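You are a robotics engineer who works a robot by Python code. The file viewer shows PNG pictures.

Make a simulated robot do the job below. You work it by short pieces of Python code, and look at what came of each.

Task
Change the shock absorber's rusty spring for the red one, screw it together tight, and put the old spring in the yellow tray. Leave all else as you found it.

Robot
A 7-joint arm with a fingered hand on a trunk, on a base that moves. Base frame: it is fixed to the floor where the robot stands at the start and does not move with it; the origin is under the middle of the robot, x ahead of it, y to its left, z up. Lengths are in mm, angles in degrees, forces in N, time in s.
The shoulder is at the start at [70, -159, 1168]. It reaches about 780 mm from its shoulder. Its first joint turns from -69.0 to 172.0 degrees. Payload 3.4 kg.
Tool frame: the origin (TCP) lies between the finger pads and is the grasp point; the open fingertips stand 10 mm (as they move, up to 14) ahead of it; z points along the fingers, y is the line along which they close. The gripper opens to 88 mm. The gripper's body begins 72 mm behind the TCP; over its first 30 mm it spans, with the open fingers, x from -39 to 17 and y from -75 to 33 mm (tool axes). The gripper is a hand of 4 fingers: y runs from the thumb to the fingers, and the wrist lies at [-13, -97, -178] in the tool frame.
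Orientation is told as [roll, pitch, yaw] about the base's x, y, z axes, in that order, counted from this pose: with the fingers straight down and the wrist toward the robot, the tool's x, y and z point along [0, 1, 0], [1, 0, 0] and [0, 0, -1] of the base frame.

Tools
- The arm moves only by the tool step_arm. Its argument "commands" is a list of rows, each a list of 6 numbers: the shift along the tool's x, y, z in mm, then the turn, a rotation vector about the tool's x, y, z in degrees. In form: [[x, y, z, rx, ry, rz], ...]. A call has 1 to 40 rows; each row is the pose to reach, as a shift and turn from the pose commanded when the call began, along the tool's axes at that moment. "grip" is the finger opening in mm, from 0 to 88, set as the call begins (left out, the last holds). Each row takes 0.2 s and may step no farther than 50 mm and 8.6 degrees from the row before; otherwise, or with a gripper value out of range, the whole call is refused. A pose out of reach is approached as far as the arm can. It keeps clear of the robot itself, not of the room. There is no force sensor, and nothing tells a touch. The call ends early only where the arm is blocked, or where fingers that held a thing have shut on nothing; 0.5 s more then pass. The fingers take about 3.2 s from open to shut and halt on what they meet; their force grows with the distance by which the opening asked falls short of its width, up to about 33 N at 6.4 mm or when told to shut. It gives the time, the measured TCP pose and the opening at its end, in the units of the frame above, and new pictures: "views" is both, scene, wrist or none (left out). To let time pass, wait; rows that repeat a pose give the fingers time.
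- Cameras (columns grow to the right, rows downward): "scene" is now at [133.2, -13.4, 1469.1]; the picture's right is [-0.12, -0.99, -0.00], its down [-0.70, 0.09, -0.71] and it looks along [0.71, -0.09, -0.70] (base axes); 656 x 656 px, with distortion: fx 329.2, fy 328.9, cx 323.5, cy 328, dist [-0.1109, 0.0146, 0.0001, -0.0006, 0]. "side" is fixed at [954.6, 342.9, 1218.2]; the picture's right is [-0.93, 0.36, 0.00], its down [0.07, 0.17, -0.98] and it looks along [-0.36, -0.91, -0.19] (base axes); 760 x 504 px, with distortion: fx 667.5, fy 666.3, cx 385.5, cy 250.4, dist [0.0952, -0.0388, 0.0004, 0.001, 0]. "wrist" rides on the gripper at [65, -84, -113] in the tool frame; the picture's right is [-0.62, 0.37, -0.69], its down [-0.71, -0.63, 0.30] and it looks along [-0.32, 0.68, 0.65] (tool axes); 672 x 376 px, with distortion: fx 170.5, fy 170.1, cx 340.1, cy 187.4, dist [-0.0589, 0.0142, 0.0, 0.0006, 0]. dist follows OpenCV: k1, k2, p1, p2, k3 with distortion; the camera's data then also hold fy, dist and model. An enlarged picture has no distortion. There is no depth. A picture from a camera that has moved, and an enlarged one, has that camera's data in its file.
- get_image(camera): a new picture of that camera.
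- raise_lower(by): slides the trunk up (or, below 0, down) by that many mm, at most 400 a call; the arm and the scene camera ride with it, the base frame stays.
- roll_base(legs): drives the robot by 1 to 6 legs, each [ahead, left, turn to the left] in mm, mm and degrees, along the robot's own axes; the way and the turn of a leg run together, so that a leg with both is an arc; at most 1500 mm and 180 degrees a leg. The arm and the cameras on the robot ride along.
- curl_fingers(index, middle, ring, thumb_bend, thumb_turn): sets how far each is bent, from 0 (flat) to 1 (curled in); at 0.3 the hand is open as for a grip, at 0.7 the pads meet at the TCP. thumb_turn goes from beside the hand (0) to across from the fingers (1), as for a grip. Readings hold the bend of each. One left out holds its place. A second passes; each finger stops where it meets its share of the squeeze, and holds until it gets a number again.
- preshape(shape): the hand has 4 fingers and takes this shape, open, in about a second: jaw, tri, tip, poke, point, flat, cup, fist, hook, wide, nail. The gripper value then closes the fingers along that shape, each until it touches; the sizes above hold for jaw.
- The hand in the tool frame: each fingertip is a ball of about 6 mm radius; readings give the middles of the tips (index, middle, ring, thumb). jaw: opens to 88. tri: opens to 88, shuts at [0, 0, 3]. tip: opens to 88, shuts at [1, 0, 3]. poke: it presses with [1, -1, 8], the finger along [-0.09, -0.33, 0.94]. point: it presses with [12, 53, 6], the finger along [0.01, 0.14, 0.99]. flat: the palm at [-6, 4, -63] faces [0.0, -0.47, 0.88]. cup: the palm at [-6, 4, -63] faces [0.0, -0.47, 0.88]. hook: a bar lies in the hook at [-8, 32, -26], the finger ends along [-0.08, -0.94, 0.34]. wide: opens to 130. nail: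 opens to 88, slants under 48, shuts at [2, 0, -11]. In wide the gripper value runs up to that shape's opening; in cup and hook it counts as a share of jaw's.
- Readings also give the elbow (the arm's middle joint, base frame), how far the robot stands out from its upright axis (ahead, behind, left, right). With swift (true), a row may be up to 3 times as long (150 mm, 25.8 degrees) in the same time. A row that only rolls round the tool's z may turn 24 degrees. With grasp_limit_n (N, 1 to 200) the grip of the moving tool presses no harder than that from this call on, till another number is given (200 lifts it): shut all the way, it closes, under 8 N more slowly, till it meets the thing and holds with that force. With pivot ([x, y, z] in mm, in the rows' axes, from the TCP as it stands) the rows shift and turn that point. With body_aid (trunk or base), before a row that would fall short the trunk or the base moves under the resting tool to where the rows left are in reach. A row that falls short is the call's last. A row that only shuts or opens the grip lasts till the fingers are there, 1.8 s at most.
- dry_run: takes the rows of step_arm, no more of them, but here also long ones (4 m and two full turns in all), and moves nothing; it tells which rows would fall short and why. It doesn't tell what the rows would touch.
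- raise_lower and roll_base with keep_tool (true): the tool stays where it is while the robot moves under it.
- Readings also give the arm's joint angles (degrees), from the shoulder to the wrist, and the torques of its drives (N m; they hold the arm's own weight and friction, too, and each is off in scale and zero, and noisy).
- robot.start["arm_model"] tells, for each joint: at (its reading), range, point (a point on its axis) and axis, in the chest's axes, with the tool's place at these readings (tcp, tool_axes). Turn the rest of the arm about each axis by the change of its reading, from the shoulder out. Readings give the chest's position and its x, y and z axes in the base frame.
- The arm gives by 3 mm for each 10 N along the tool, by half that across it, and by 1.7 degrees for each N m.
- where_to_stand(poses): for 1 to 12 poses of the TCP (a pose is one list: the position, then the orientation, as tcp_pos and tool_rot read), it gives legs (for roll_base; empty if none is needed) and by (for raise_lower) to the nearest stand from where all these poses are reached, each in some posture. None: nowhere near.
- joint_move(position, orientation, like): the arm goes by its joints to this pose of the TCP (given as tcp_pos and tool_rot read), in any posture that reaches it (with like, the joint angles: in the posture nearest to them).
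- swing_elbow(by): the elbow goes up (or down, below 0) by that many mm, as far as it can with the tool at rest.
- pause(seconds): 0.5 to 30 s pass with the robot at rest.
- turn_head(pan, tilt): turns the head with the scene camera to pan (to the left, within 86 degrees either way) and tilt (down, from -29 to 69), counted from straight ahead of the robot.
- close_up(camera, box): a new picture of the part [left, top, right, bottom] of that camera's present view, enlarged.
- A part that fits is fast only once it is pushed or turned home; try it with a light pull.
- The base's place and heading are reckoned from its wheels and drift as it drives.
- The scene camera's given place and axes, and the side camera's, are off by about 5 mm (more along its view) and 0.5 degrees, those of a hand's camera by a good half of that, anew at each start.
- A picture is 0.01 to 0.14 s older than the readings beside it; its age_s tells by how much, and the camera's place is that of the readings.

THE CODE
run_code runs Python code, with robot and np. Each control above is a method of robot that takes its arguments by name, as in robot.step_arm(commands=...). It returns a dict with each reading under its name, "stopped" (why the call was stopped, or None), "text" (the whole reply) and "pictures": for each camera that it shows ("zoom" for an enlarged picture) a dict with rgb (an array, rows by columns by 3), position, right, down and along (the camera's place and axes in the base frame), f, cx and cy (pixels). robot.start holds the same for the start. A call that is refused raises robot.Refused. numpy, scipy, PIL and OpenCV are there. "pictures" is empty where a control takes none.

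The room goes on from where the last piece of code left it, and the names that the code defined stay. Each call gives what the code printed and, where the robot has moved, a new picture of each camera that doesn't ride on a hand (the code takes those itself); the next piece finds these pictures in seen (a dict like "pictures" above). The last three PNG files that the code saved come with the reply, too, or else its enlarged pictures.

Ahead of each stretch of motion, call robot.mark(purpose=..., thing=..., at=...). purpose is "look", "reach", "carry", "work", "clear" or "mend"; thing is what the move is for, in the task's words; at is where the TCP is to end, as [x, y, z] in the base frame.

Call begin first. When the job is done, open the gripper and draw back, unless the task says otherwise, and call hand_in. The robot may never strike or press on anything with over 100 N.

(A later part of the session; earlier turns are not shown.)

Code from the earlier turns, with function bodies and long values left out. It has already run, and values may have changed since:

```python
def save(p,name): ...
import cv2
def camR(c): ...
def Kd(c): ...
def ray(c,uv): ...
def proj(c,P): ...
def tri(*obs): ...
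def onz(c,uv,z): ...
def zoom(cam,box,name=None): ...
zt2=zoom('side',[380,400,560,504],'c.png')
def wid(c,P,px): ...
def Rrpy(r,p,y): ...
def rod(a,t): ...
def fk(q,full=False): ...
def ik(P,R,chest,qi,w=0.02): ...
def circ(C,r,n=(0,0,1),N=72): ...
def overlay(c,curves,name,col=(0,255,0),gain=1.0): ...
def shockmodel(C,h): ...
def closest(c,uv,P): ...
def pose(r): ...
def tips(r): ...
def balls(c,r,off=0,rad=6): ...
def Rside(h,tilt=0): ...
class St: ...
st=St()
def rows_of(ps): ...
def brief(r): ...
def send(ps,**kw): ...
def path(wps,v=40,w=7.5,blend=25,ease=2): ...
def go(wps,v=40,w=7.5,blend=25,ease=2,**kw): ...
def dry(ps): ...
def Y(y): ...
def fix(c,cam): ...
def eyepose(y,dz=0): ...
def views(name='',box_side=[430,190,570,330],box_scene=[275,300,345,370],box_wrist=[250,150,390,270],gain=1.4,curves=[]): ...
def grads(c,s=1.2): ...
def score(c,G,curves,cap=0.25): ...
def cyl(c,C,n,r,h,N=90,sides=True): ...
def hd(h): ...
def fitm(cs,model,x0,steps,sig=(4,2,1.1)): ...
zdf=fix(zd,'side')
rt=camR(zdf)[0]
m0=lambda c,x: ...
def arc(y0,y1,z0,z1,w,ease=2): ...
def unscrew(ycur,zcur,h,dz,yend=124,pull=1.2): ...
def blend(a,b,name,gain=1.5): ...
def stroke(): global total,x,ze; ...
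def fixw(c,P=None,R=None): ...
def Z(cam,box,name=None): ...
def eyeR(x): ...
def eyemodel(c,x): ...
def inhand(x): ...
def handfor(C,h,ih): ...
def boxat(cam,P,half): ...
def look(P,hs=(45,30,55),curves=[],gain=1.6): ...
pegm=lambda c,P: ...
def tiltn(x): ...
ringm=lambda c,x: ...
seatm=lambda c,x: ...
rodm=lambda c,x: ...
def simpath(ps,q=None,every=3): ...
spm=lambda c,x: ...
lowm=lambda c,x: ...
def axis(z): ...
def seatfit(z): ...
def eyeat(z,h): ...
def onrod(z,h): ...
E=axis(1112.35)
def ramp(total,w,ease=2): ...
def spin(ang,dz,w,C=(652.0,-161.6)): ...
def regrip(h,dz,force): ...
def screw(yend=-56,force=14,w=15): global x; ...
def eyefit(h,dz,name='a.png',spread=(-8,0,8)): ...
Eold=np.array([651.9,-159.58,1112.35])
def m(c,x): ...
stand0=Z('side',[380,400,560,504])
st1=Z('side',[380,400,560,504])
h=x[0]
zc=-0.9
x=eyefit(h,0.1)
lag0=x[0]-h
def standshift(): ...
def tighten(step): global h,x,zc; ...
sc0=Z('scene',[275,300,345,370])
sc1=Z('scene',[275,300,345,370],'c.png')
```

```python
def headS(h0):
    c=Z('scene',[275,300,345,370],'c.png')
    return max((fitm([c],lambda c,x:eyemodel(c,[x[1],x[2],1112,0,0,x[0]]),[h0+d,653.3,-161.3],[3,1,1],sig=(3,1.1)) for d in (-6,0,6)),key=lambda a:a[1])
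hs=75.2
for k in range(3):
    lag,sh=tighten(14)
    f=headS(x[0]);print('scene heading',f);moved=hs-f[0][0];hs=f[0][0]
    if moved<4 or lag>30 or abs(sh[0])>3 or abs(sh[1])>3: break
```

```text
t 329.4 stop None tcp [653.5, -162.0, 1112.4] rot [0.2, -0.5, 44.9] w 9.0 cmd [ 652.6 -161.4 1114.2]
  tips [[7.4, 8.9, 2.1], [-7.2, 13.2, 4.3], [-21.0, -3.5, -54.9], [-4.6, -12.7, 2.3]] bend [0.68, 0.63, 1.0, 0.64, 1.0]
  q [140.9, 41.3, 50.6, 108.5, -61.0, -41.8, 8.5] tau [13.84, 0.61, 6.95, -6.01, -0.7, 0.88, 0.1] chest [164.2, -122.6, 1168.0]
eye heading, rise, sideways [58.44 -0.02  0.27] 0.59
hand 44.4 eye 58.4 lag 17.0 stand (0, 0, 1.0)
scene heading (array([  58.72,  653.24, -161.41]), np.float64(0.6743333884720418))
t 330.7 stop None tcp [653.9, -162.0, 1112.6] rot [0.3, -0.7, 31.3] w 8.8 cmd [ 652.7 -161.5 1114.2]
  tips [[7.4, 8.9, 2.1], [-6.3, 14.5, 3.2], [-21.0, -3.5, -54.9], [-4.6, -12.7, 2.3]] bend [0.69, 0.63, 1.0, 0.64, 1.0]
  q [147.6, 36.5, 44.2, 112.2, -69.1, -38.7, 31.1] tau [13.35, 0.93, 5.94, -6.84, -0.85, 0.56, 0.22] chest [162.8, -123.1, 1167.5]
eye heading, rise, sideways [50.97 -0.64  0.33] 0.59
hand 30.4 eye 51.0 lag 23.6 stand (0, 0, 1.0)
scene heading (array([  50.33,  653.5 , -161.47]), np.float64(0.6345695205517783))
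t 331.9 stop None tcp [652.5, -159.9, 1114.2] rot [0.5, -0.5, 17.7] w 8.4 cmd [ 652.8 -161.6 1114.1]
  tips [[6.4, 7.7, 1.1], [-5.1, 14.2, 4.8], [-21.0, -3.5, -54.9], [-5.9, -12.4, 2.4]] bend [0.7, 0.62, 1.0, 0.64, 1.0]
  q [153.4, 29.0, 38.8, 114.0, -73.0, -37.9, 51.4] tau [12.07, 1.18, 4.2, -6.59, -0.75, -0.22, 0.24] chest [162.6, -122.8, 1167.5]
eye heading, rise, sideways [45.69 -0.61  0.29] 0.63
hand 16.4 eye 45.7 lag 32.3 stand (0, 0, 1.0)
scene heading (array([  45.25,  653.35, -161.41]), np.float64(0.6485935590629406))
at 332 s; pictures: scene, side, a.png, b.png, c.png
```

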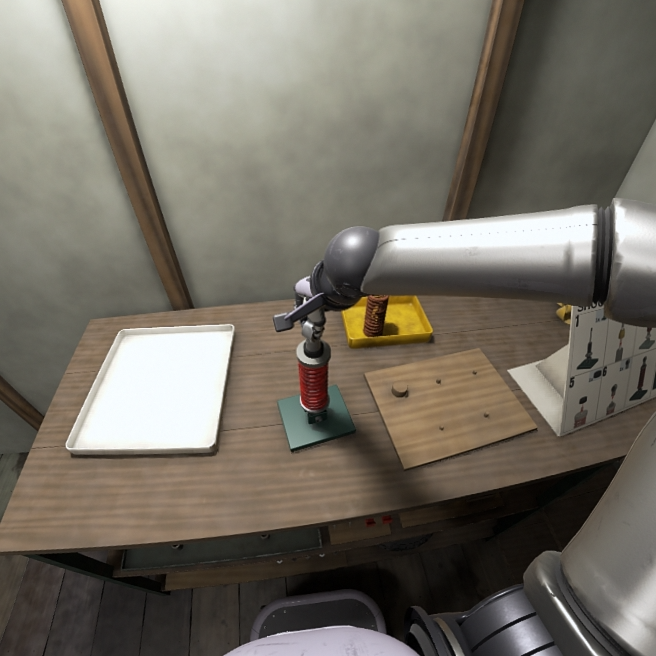

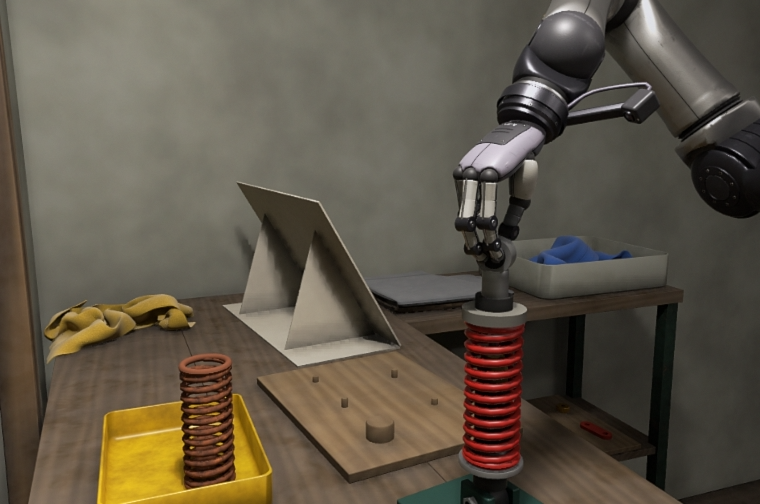

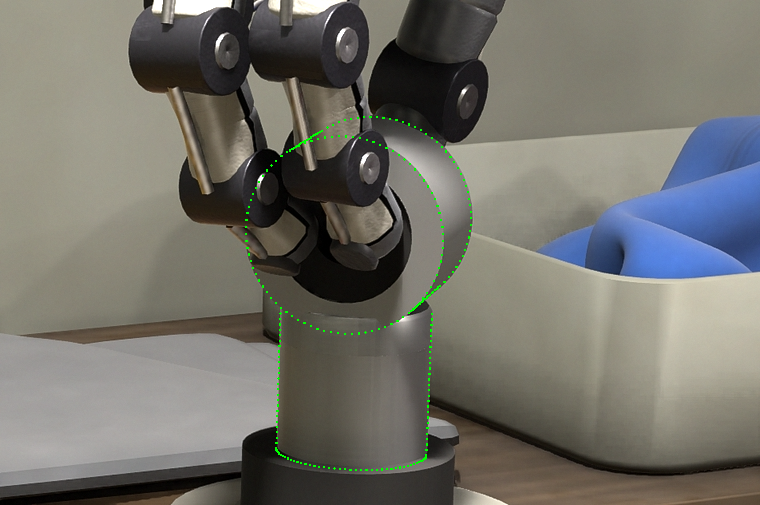

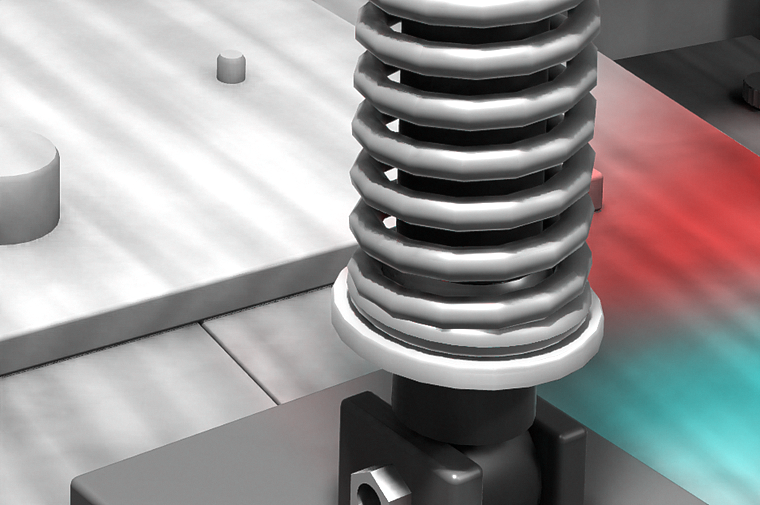

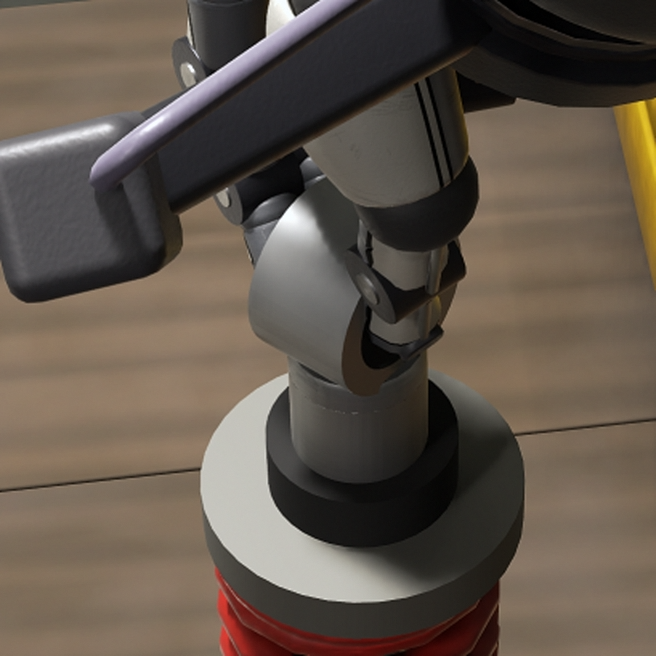

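```python
now=Z('side',[380,400,560,504]);old=fix(zt2,'side')
def shift(a,b,box):
    A=np.log(np.asarray(a['rgb'],np.float32).mean(2)+8);B=np.log(np.asarray(b['rgb'],np.float32).mean(2)+8)
    x0,y0,x1,y1=box;M=np.array([[1,0,x0-4],[0,1,y0-2]],np.float32)
    cc,M=cv2.findTransformECC(A[y0:y1,x0:x1].copy(),B,M,cv2.MOTION_TRANSLATION,(3,200,1e-7),None,5)
    return M[0,2]-x0,M[1,2]-y0,cc
for box,z in (((60,460,130,498),859),((340,392,480,470),900),((545,400,600,470),900),((330,345,610,398),918)):
    du,dv,cc=shift(old,now,box);u,v=(box[0]+box[2])/2,(box[1]+box[3])/2
    print(round(du,2),round(dv,2),round(cc,3),onz(now,(u+du,v+dv),z)-onz(now,(u,v),z))
print('assumed',E-Eold)
zn=Z('side',[420,230,580,340])
for c,C in ((zdf,Eold),(zn,E)):
    print(fitm([c],lambda c,x:seatm(c,C+x[1]*rt+[0,0,x[0]-53.6]),[0,0],[.5,.5],sig=(2,1.1)),fitm([c],lambda c,x:ringm(c,C+x[1]*rt+[0,0,x[0]-42.8]),[0,0],[.5,.5],sig=(2,1.1)))
blend(zdf,zn,'a.png')
```

```text
-4.31 -3.12 0.999 [ 0.42 -1.6   0.  ]
-4.79 -3.5 0.994 [ 0.27 -1.62  0.  ]
-5.49 -3.7 0.974 [ 0.29 -1.71  0.  ]
-4.08 -2.43 0.861 [ 0.29 -1.19  0.  ]
assumed [ 0.38 -1.87  0.  ]
(array([-0.26, -0.1 ]), np.float64(0.8534275767748171)) (array([-0.12, -0.09]), np.float64(0.8238486779709199))
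(array([-0.33, -0.3 ]), np.float64(0.8499907845500542)) (array([-0.41, -0.5 ]), np.float64(0.7804493847303069))
at 332 s; pictures: a.png
```

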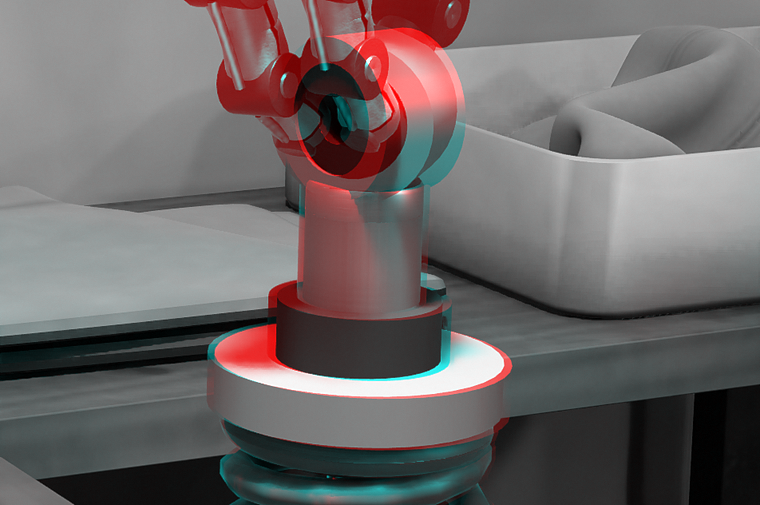

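```python
robot.mark(purpose='clear',thing="shock absorber",at=[500,-380,1180])
r=send([(st.P,st.R)],grip=50)
r=go([([652.8,-161.6,1190],st.R),([500,-380,1180],Y(10))],v=32,blend=35,ease=3,grip=88)
fa=Z('side',[400,220,600,504],'a.png');fb=Z('scene',[270,275,450,470],'b.png')
x=eyefit(48,0,'c.png',spread=(-10,0,10,25,45,70))
print(standshift())
Z('scene',[270,275,450,470],'b.png');
```

```text
t 334.2 stop None tcp [652.7, -162.6, 1113.6] rot [-0.1, -0.2, 16.4] w 49.1 cmd [ 652.8 -161.6 1114.1]
  tips [[7.0, 30.0, 4.0], [-6.7, 31.0, 3.4], [-20.6, -5.6, -45.8], [-0.6, -31.5, 2.1]] bend [0.48, 0.47, 0.95, 0.48, 1.0]
  q [153.7, 28.1, 38.7, 113.6, -72.7, -38.8, 52.4] tau [7.82, -0.23, 3.65, -3.86, -0.4, 0.32, -0.08] chest [164.3, -124.8, 1167.8]
t 337.6 stop None tcp [498.2, -381.8, 1181.9] rot [-0.4, 0.0, 10.1] w 87.4 cmd [ 500. -380. 1180.]
  tips [[6.9, 48.5, 1.9], [-6.9, 49.7, 2.9], [-20.6, -5.6, -45.8], [0.2, -50.7, 1.3]] bend [0.3, 0.3, 0.95, 0.33, 0.98]
  q [155.4, 94.3, 73.2, 131.5, -79.0, -96.7, 30.5] tau [3.71, -5.83, 4.06, -1.72, -0.36, 0.26, -0.15] chest [162.5, -125.4, 1166.7]
eye heading, rise, sideways [45.93 -0.2   0.28] 0.66
(0, 0, 1.0)
at 338 s; pictures: scene, side, a.png, c.png, b.png
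```

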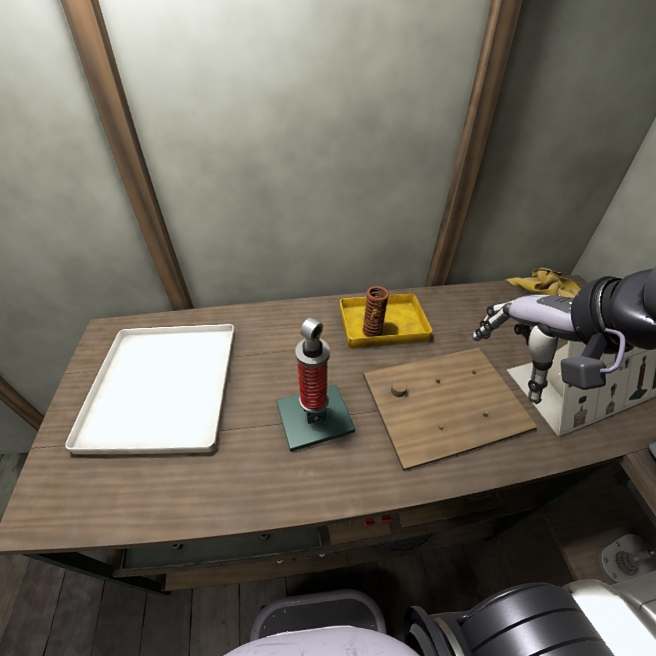

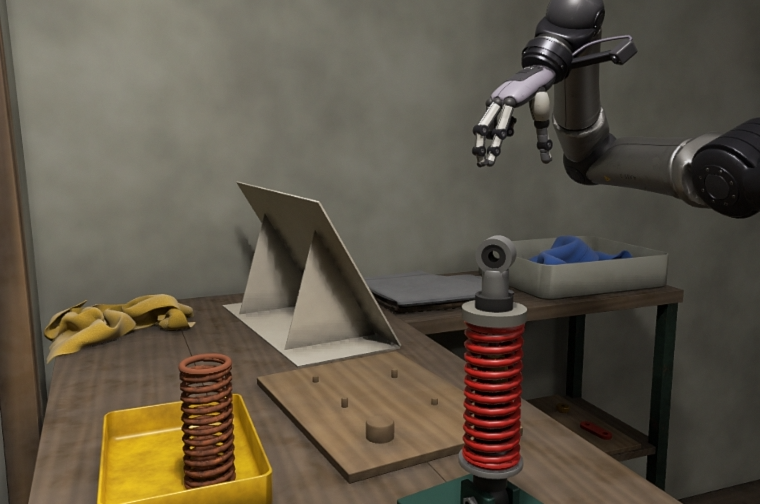

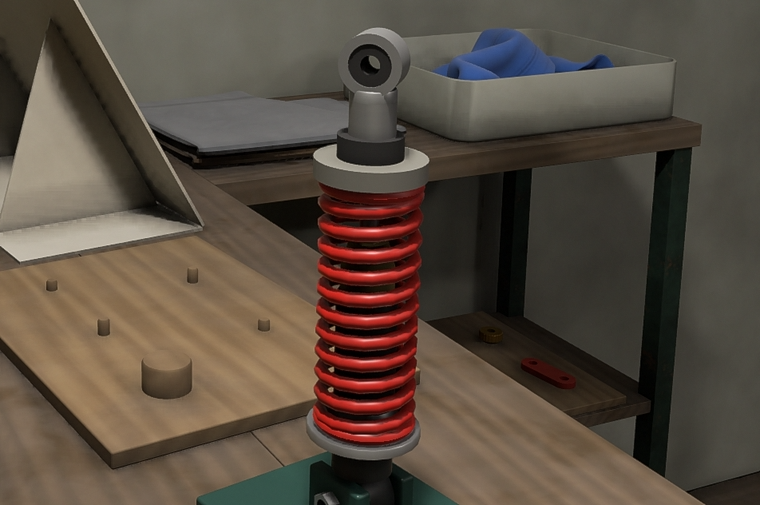

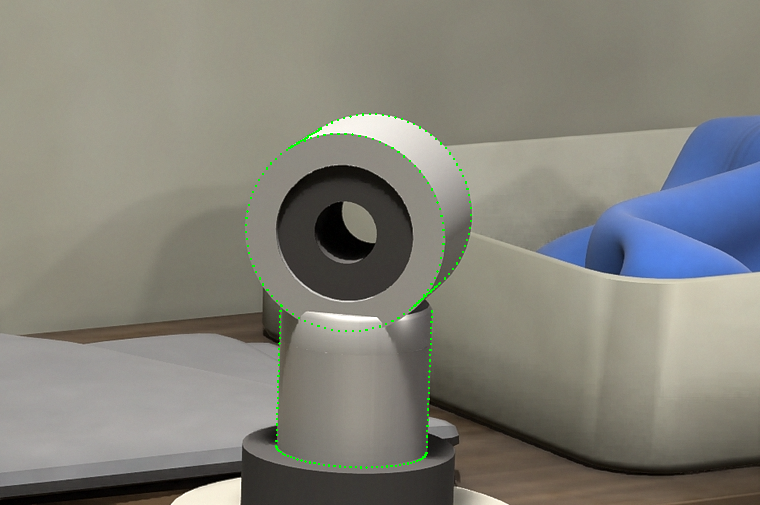

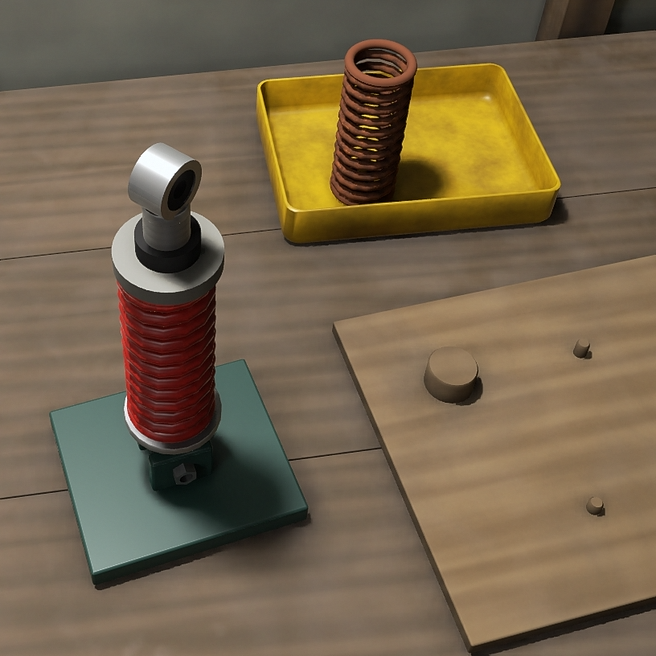

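Request:
hand_in()

```text
Handed in.
```

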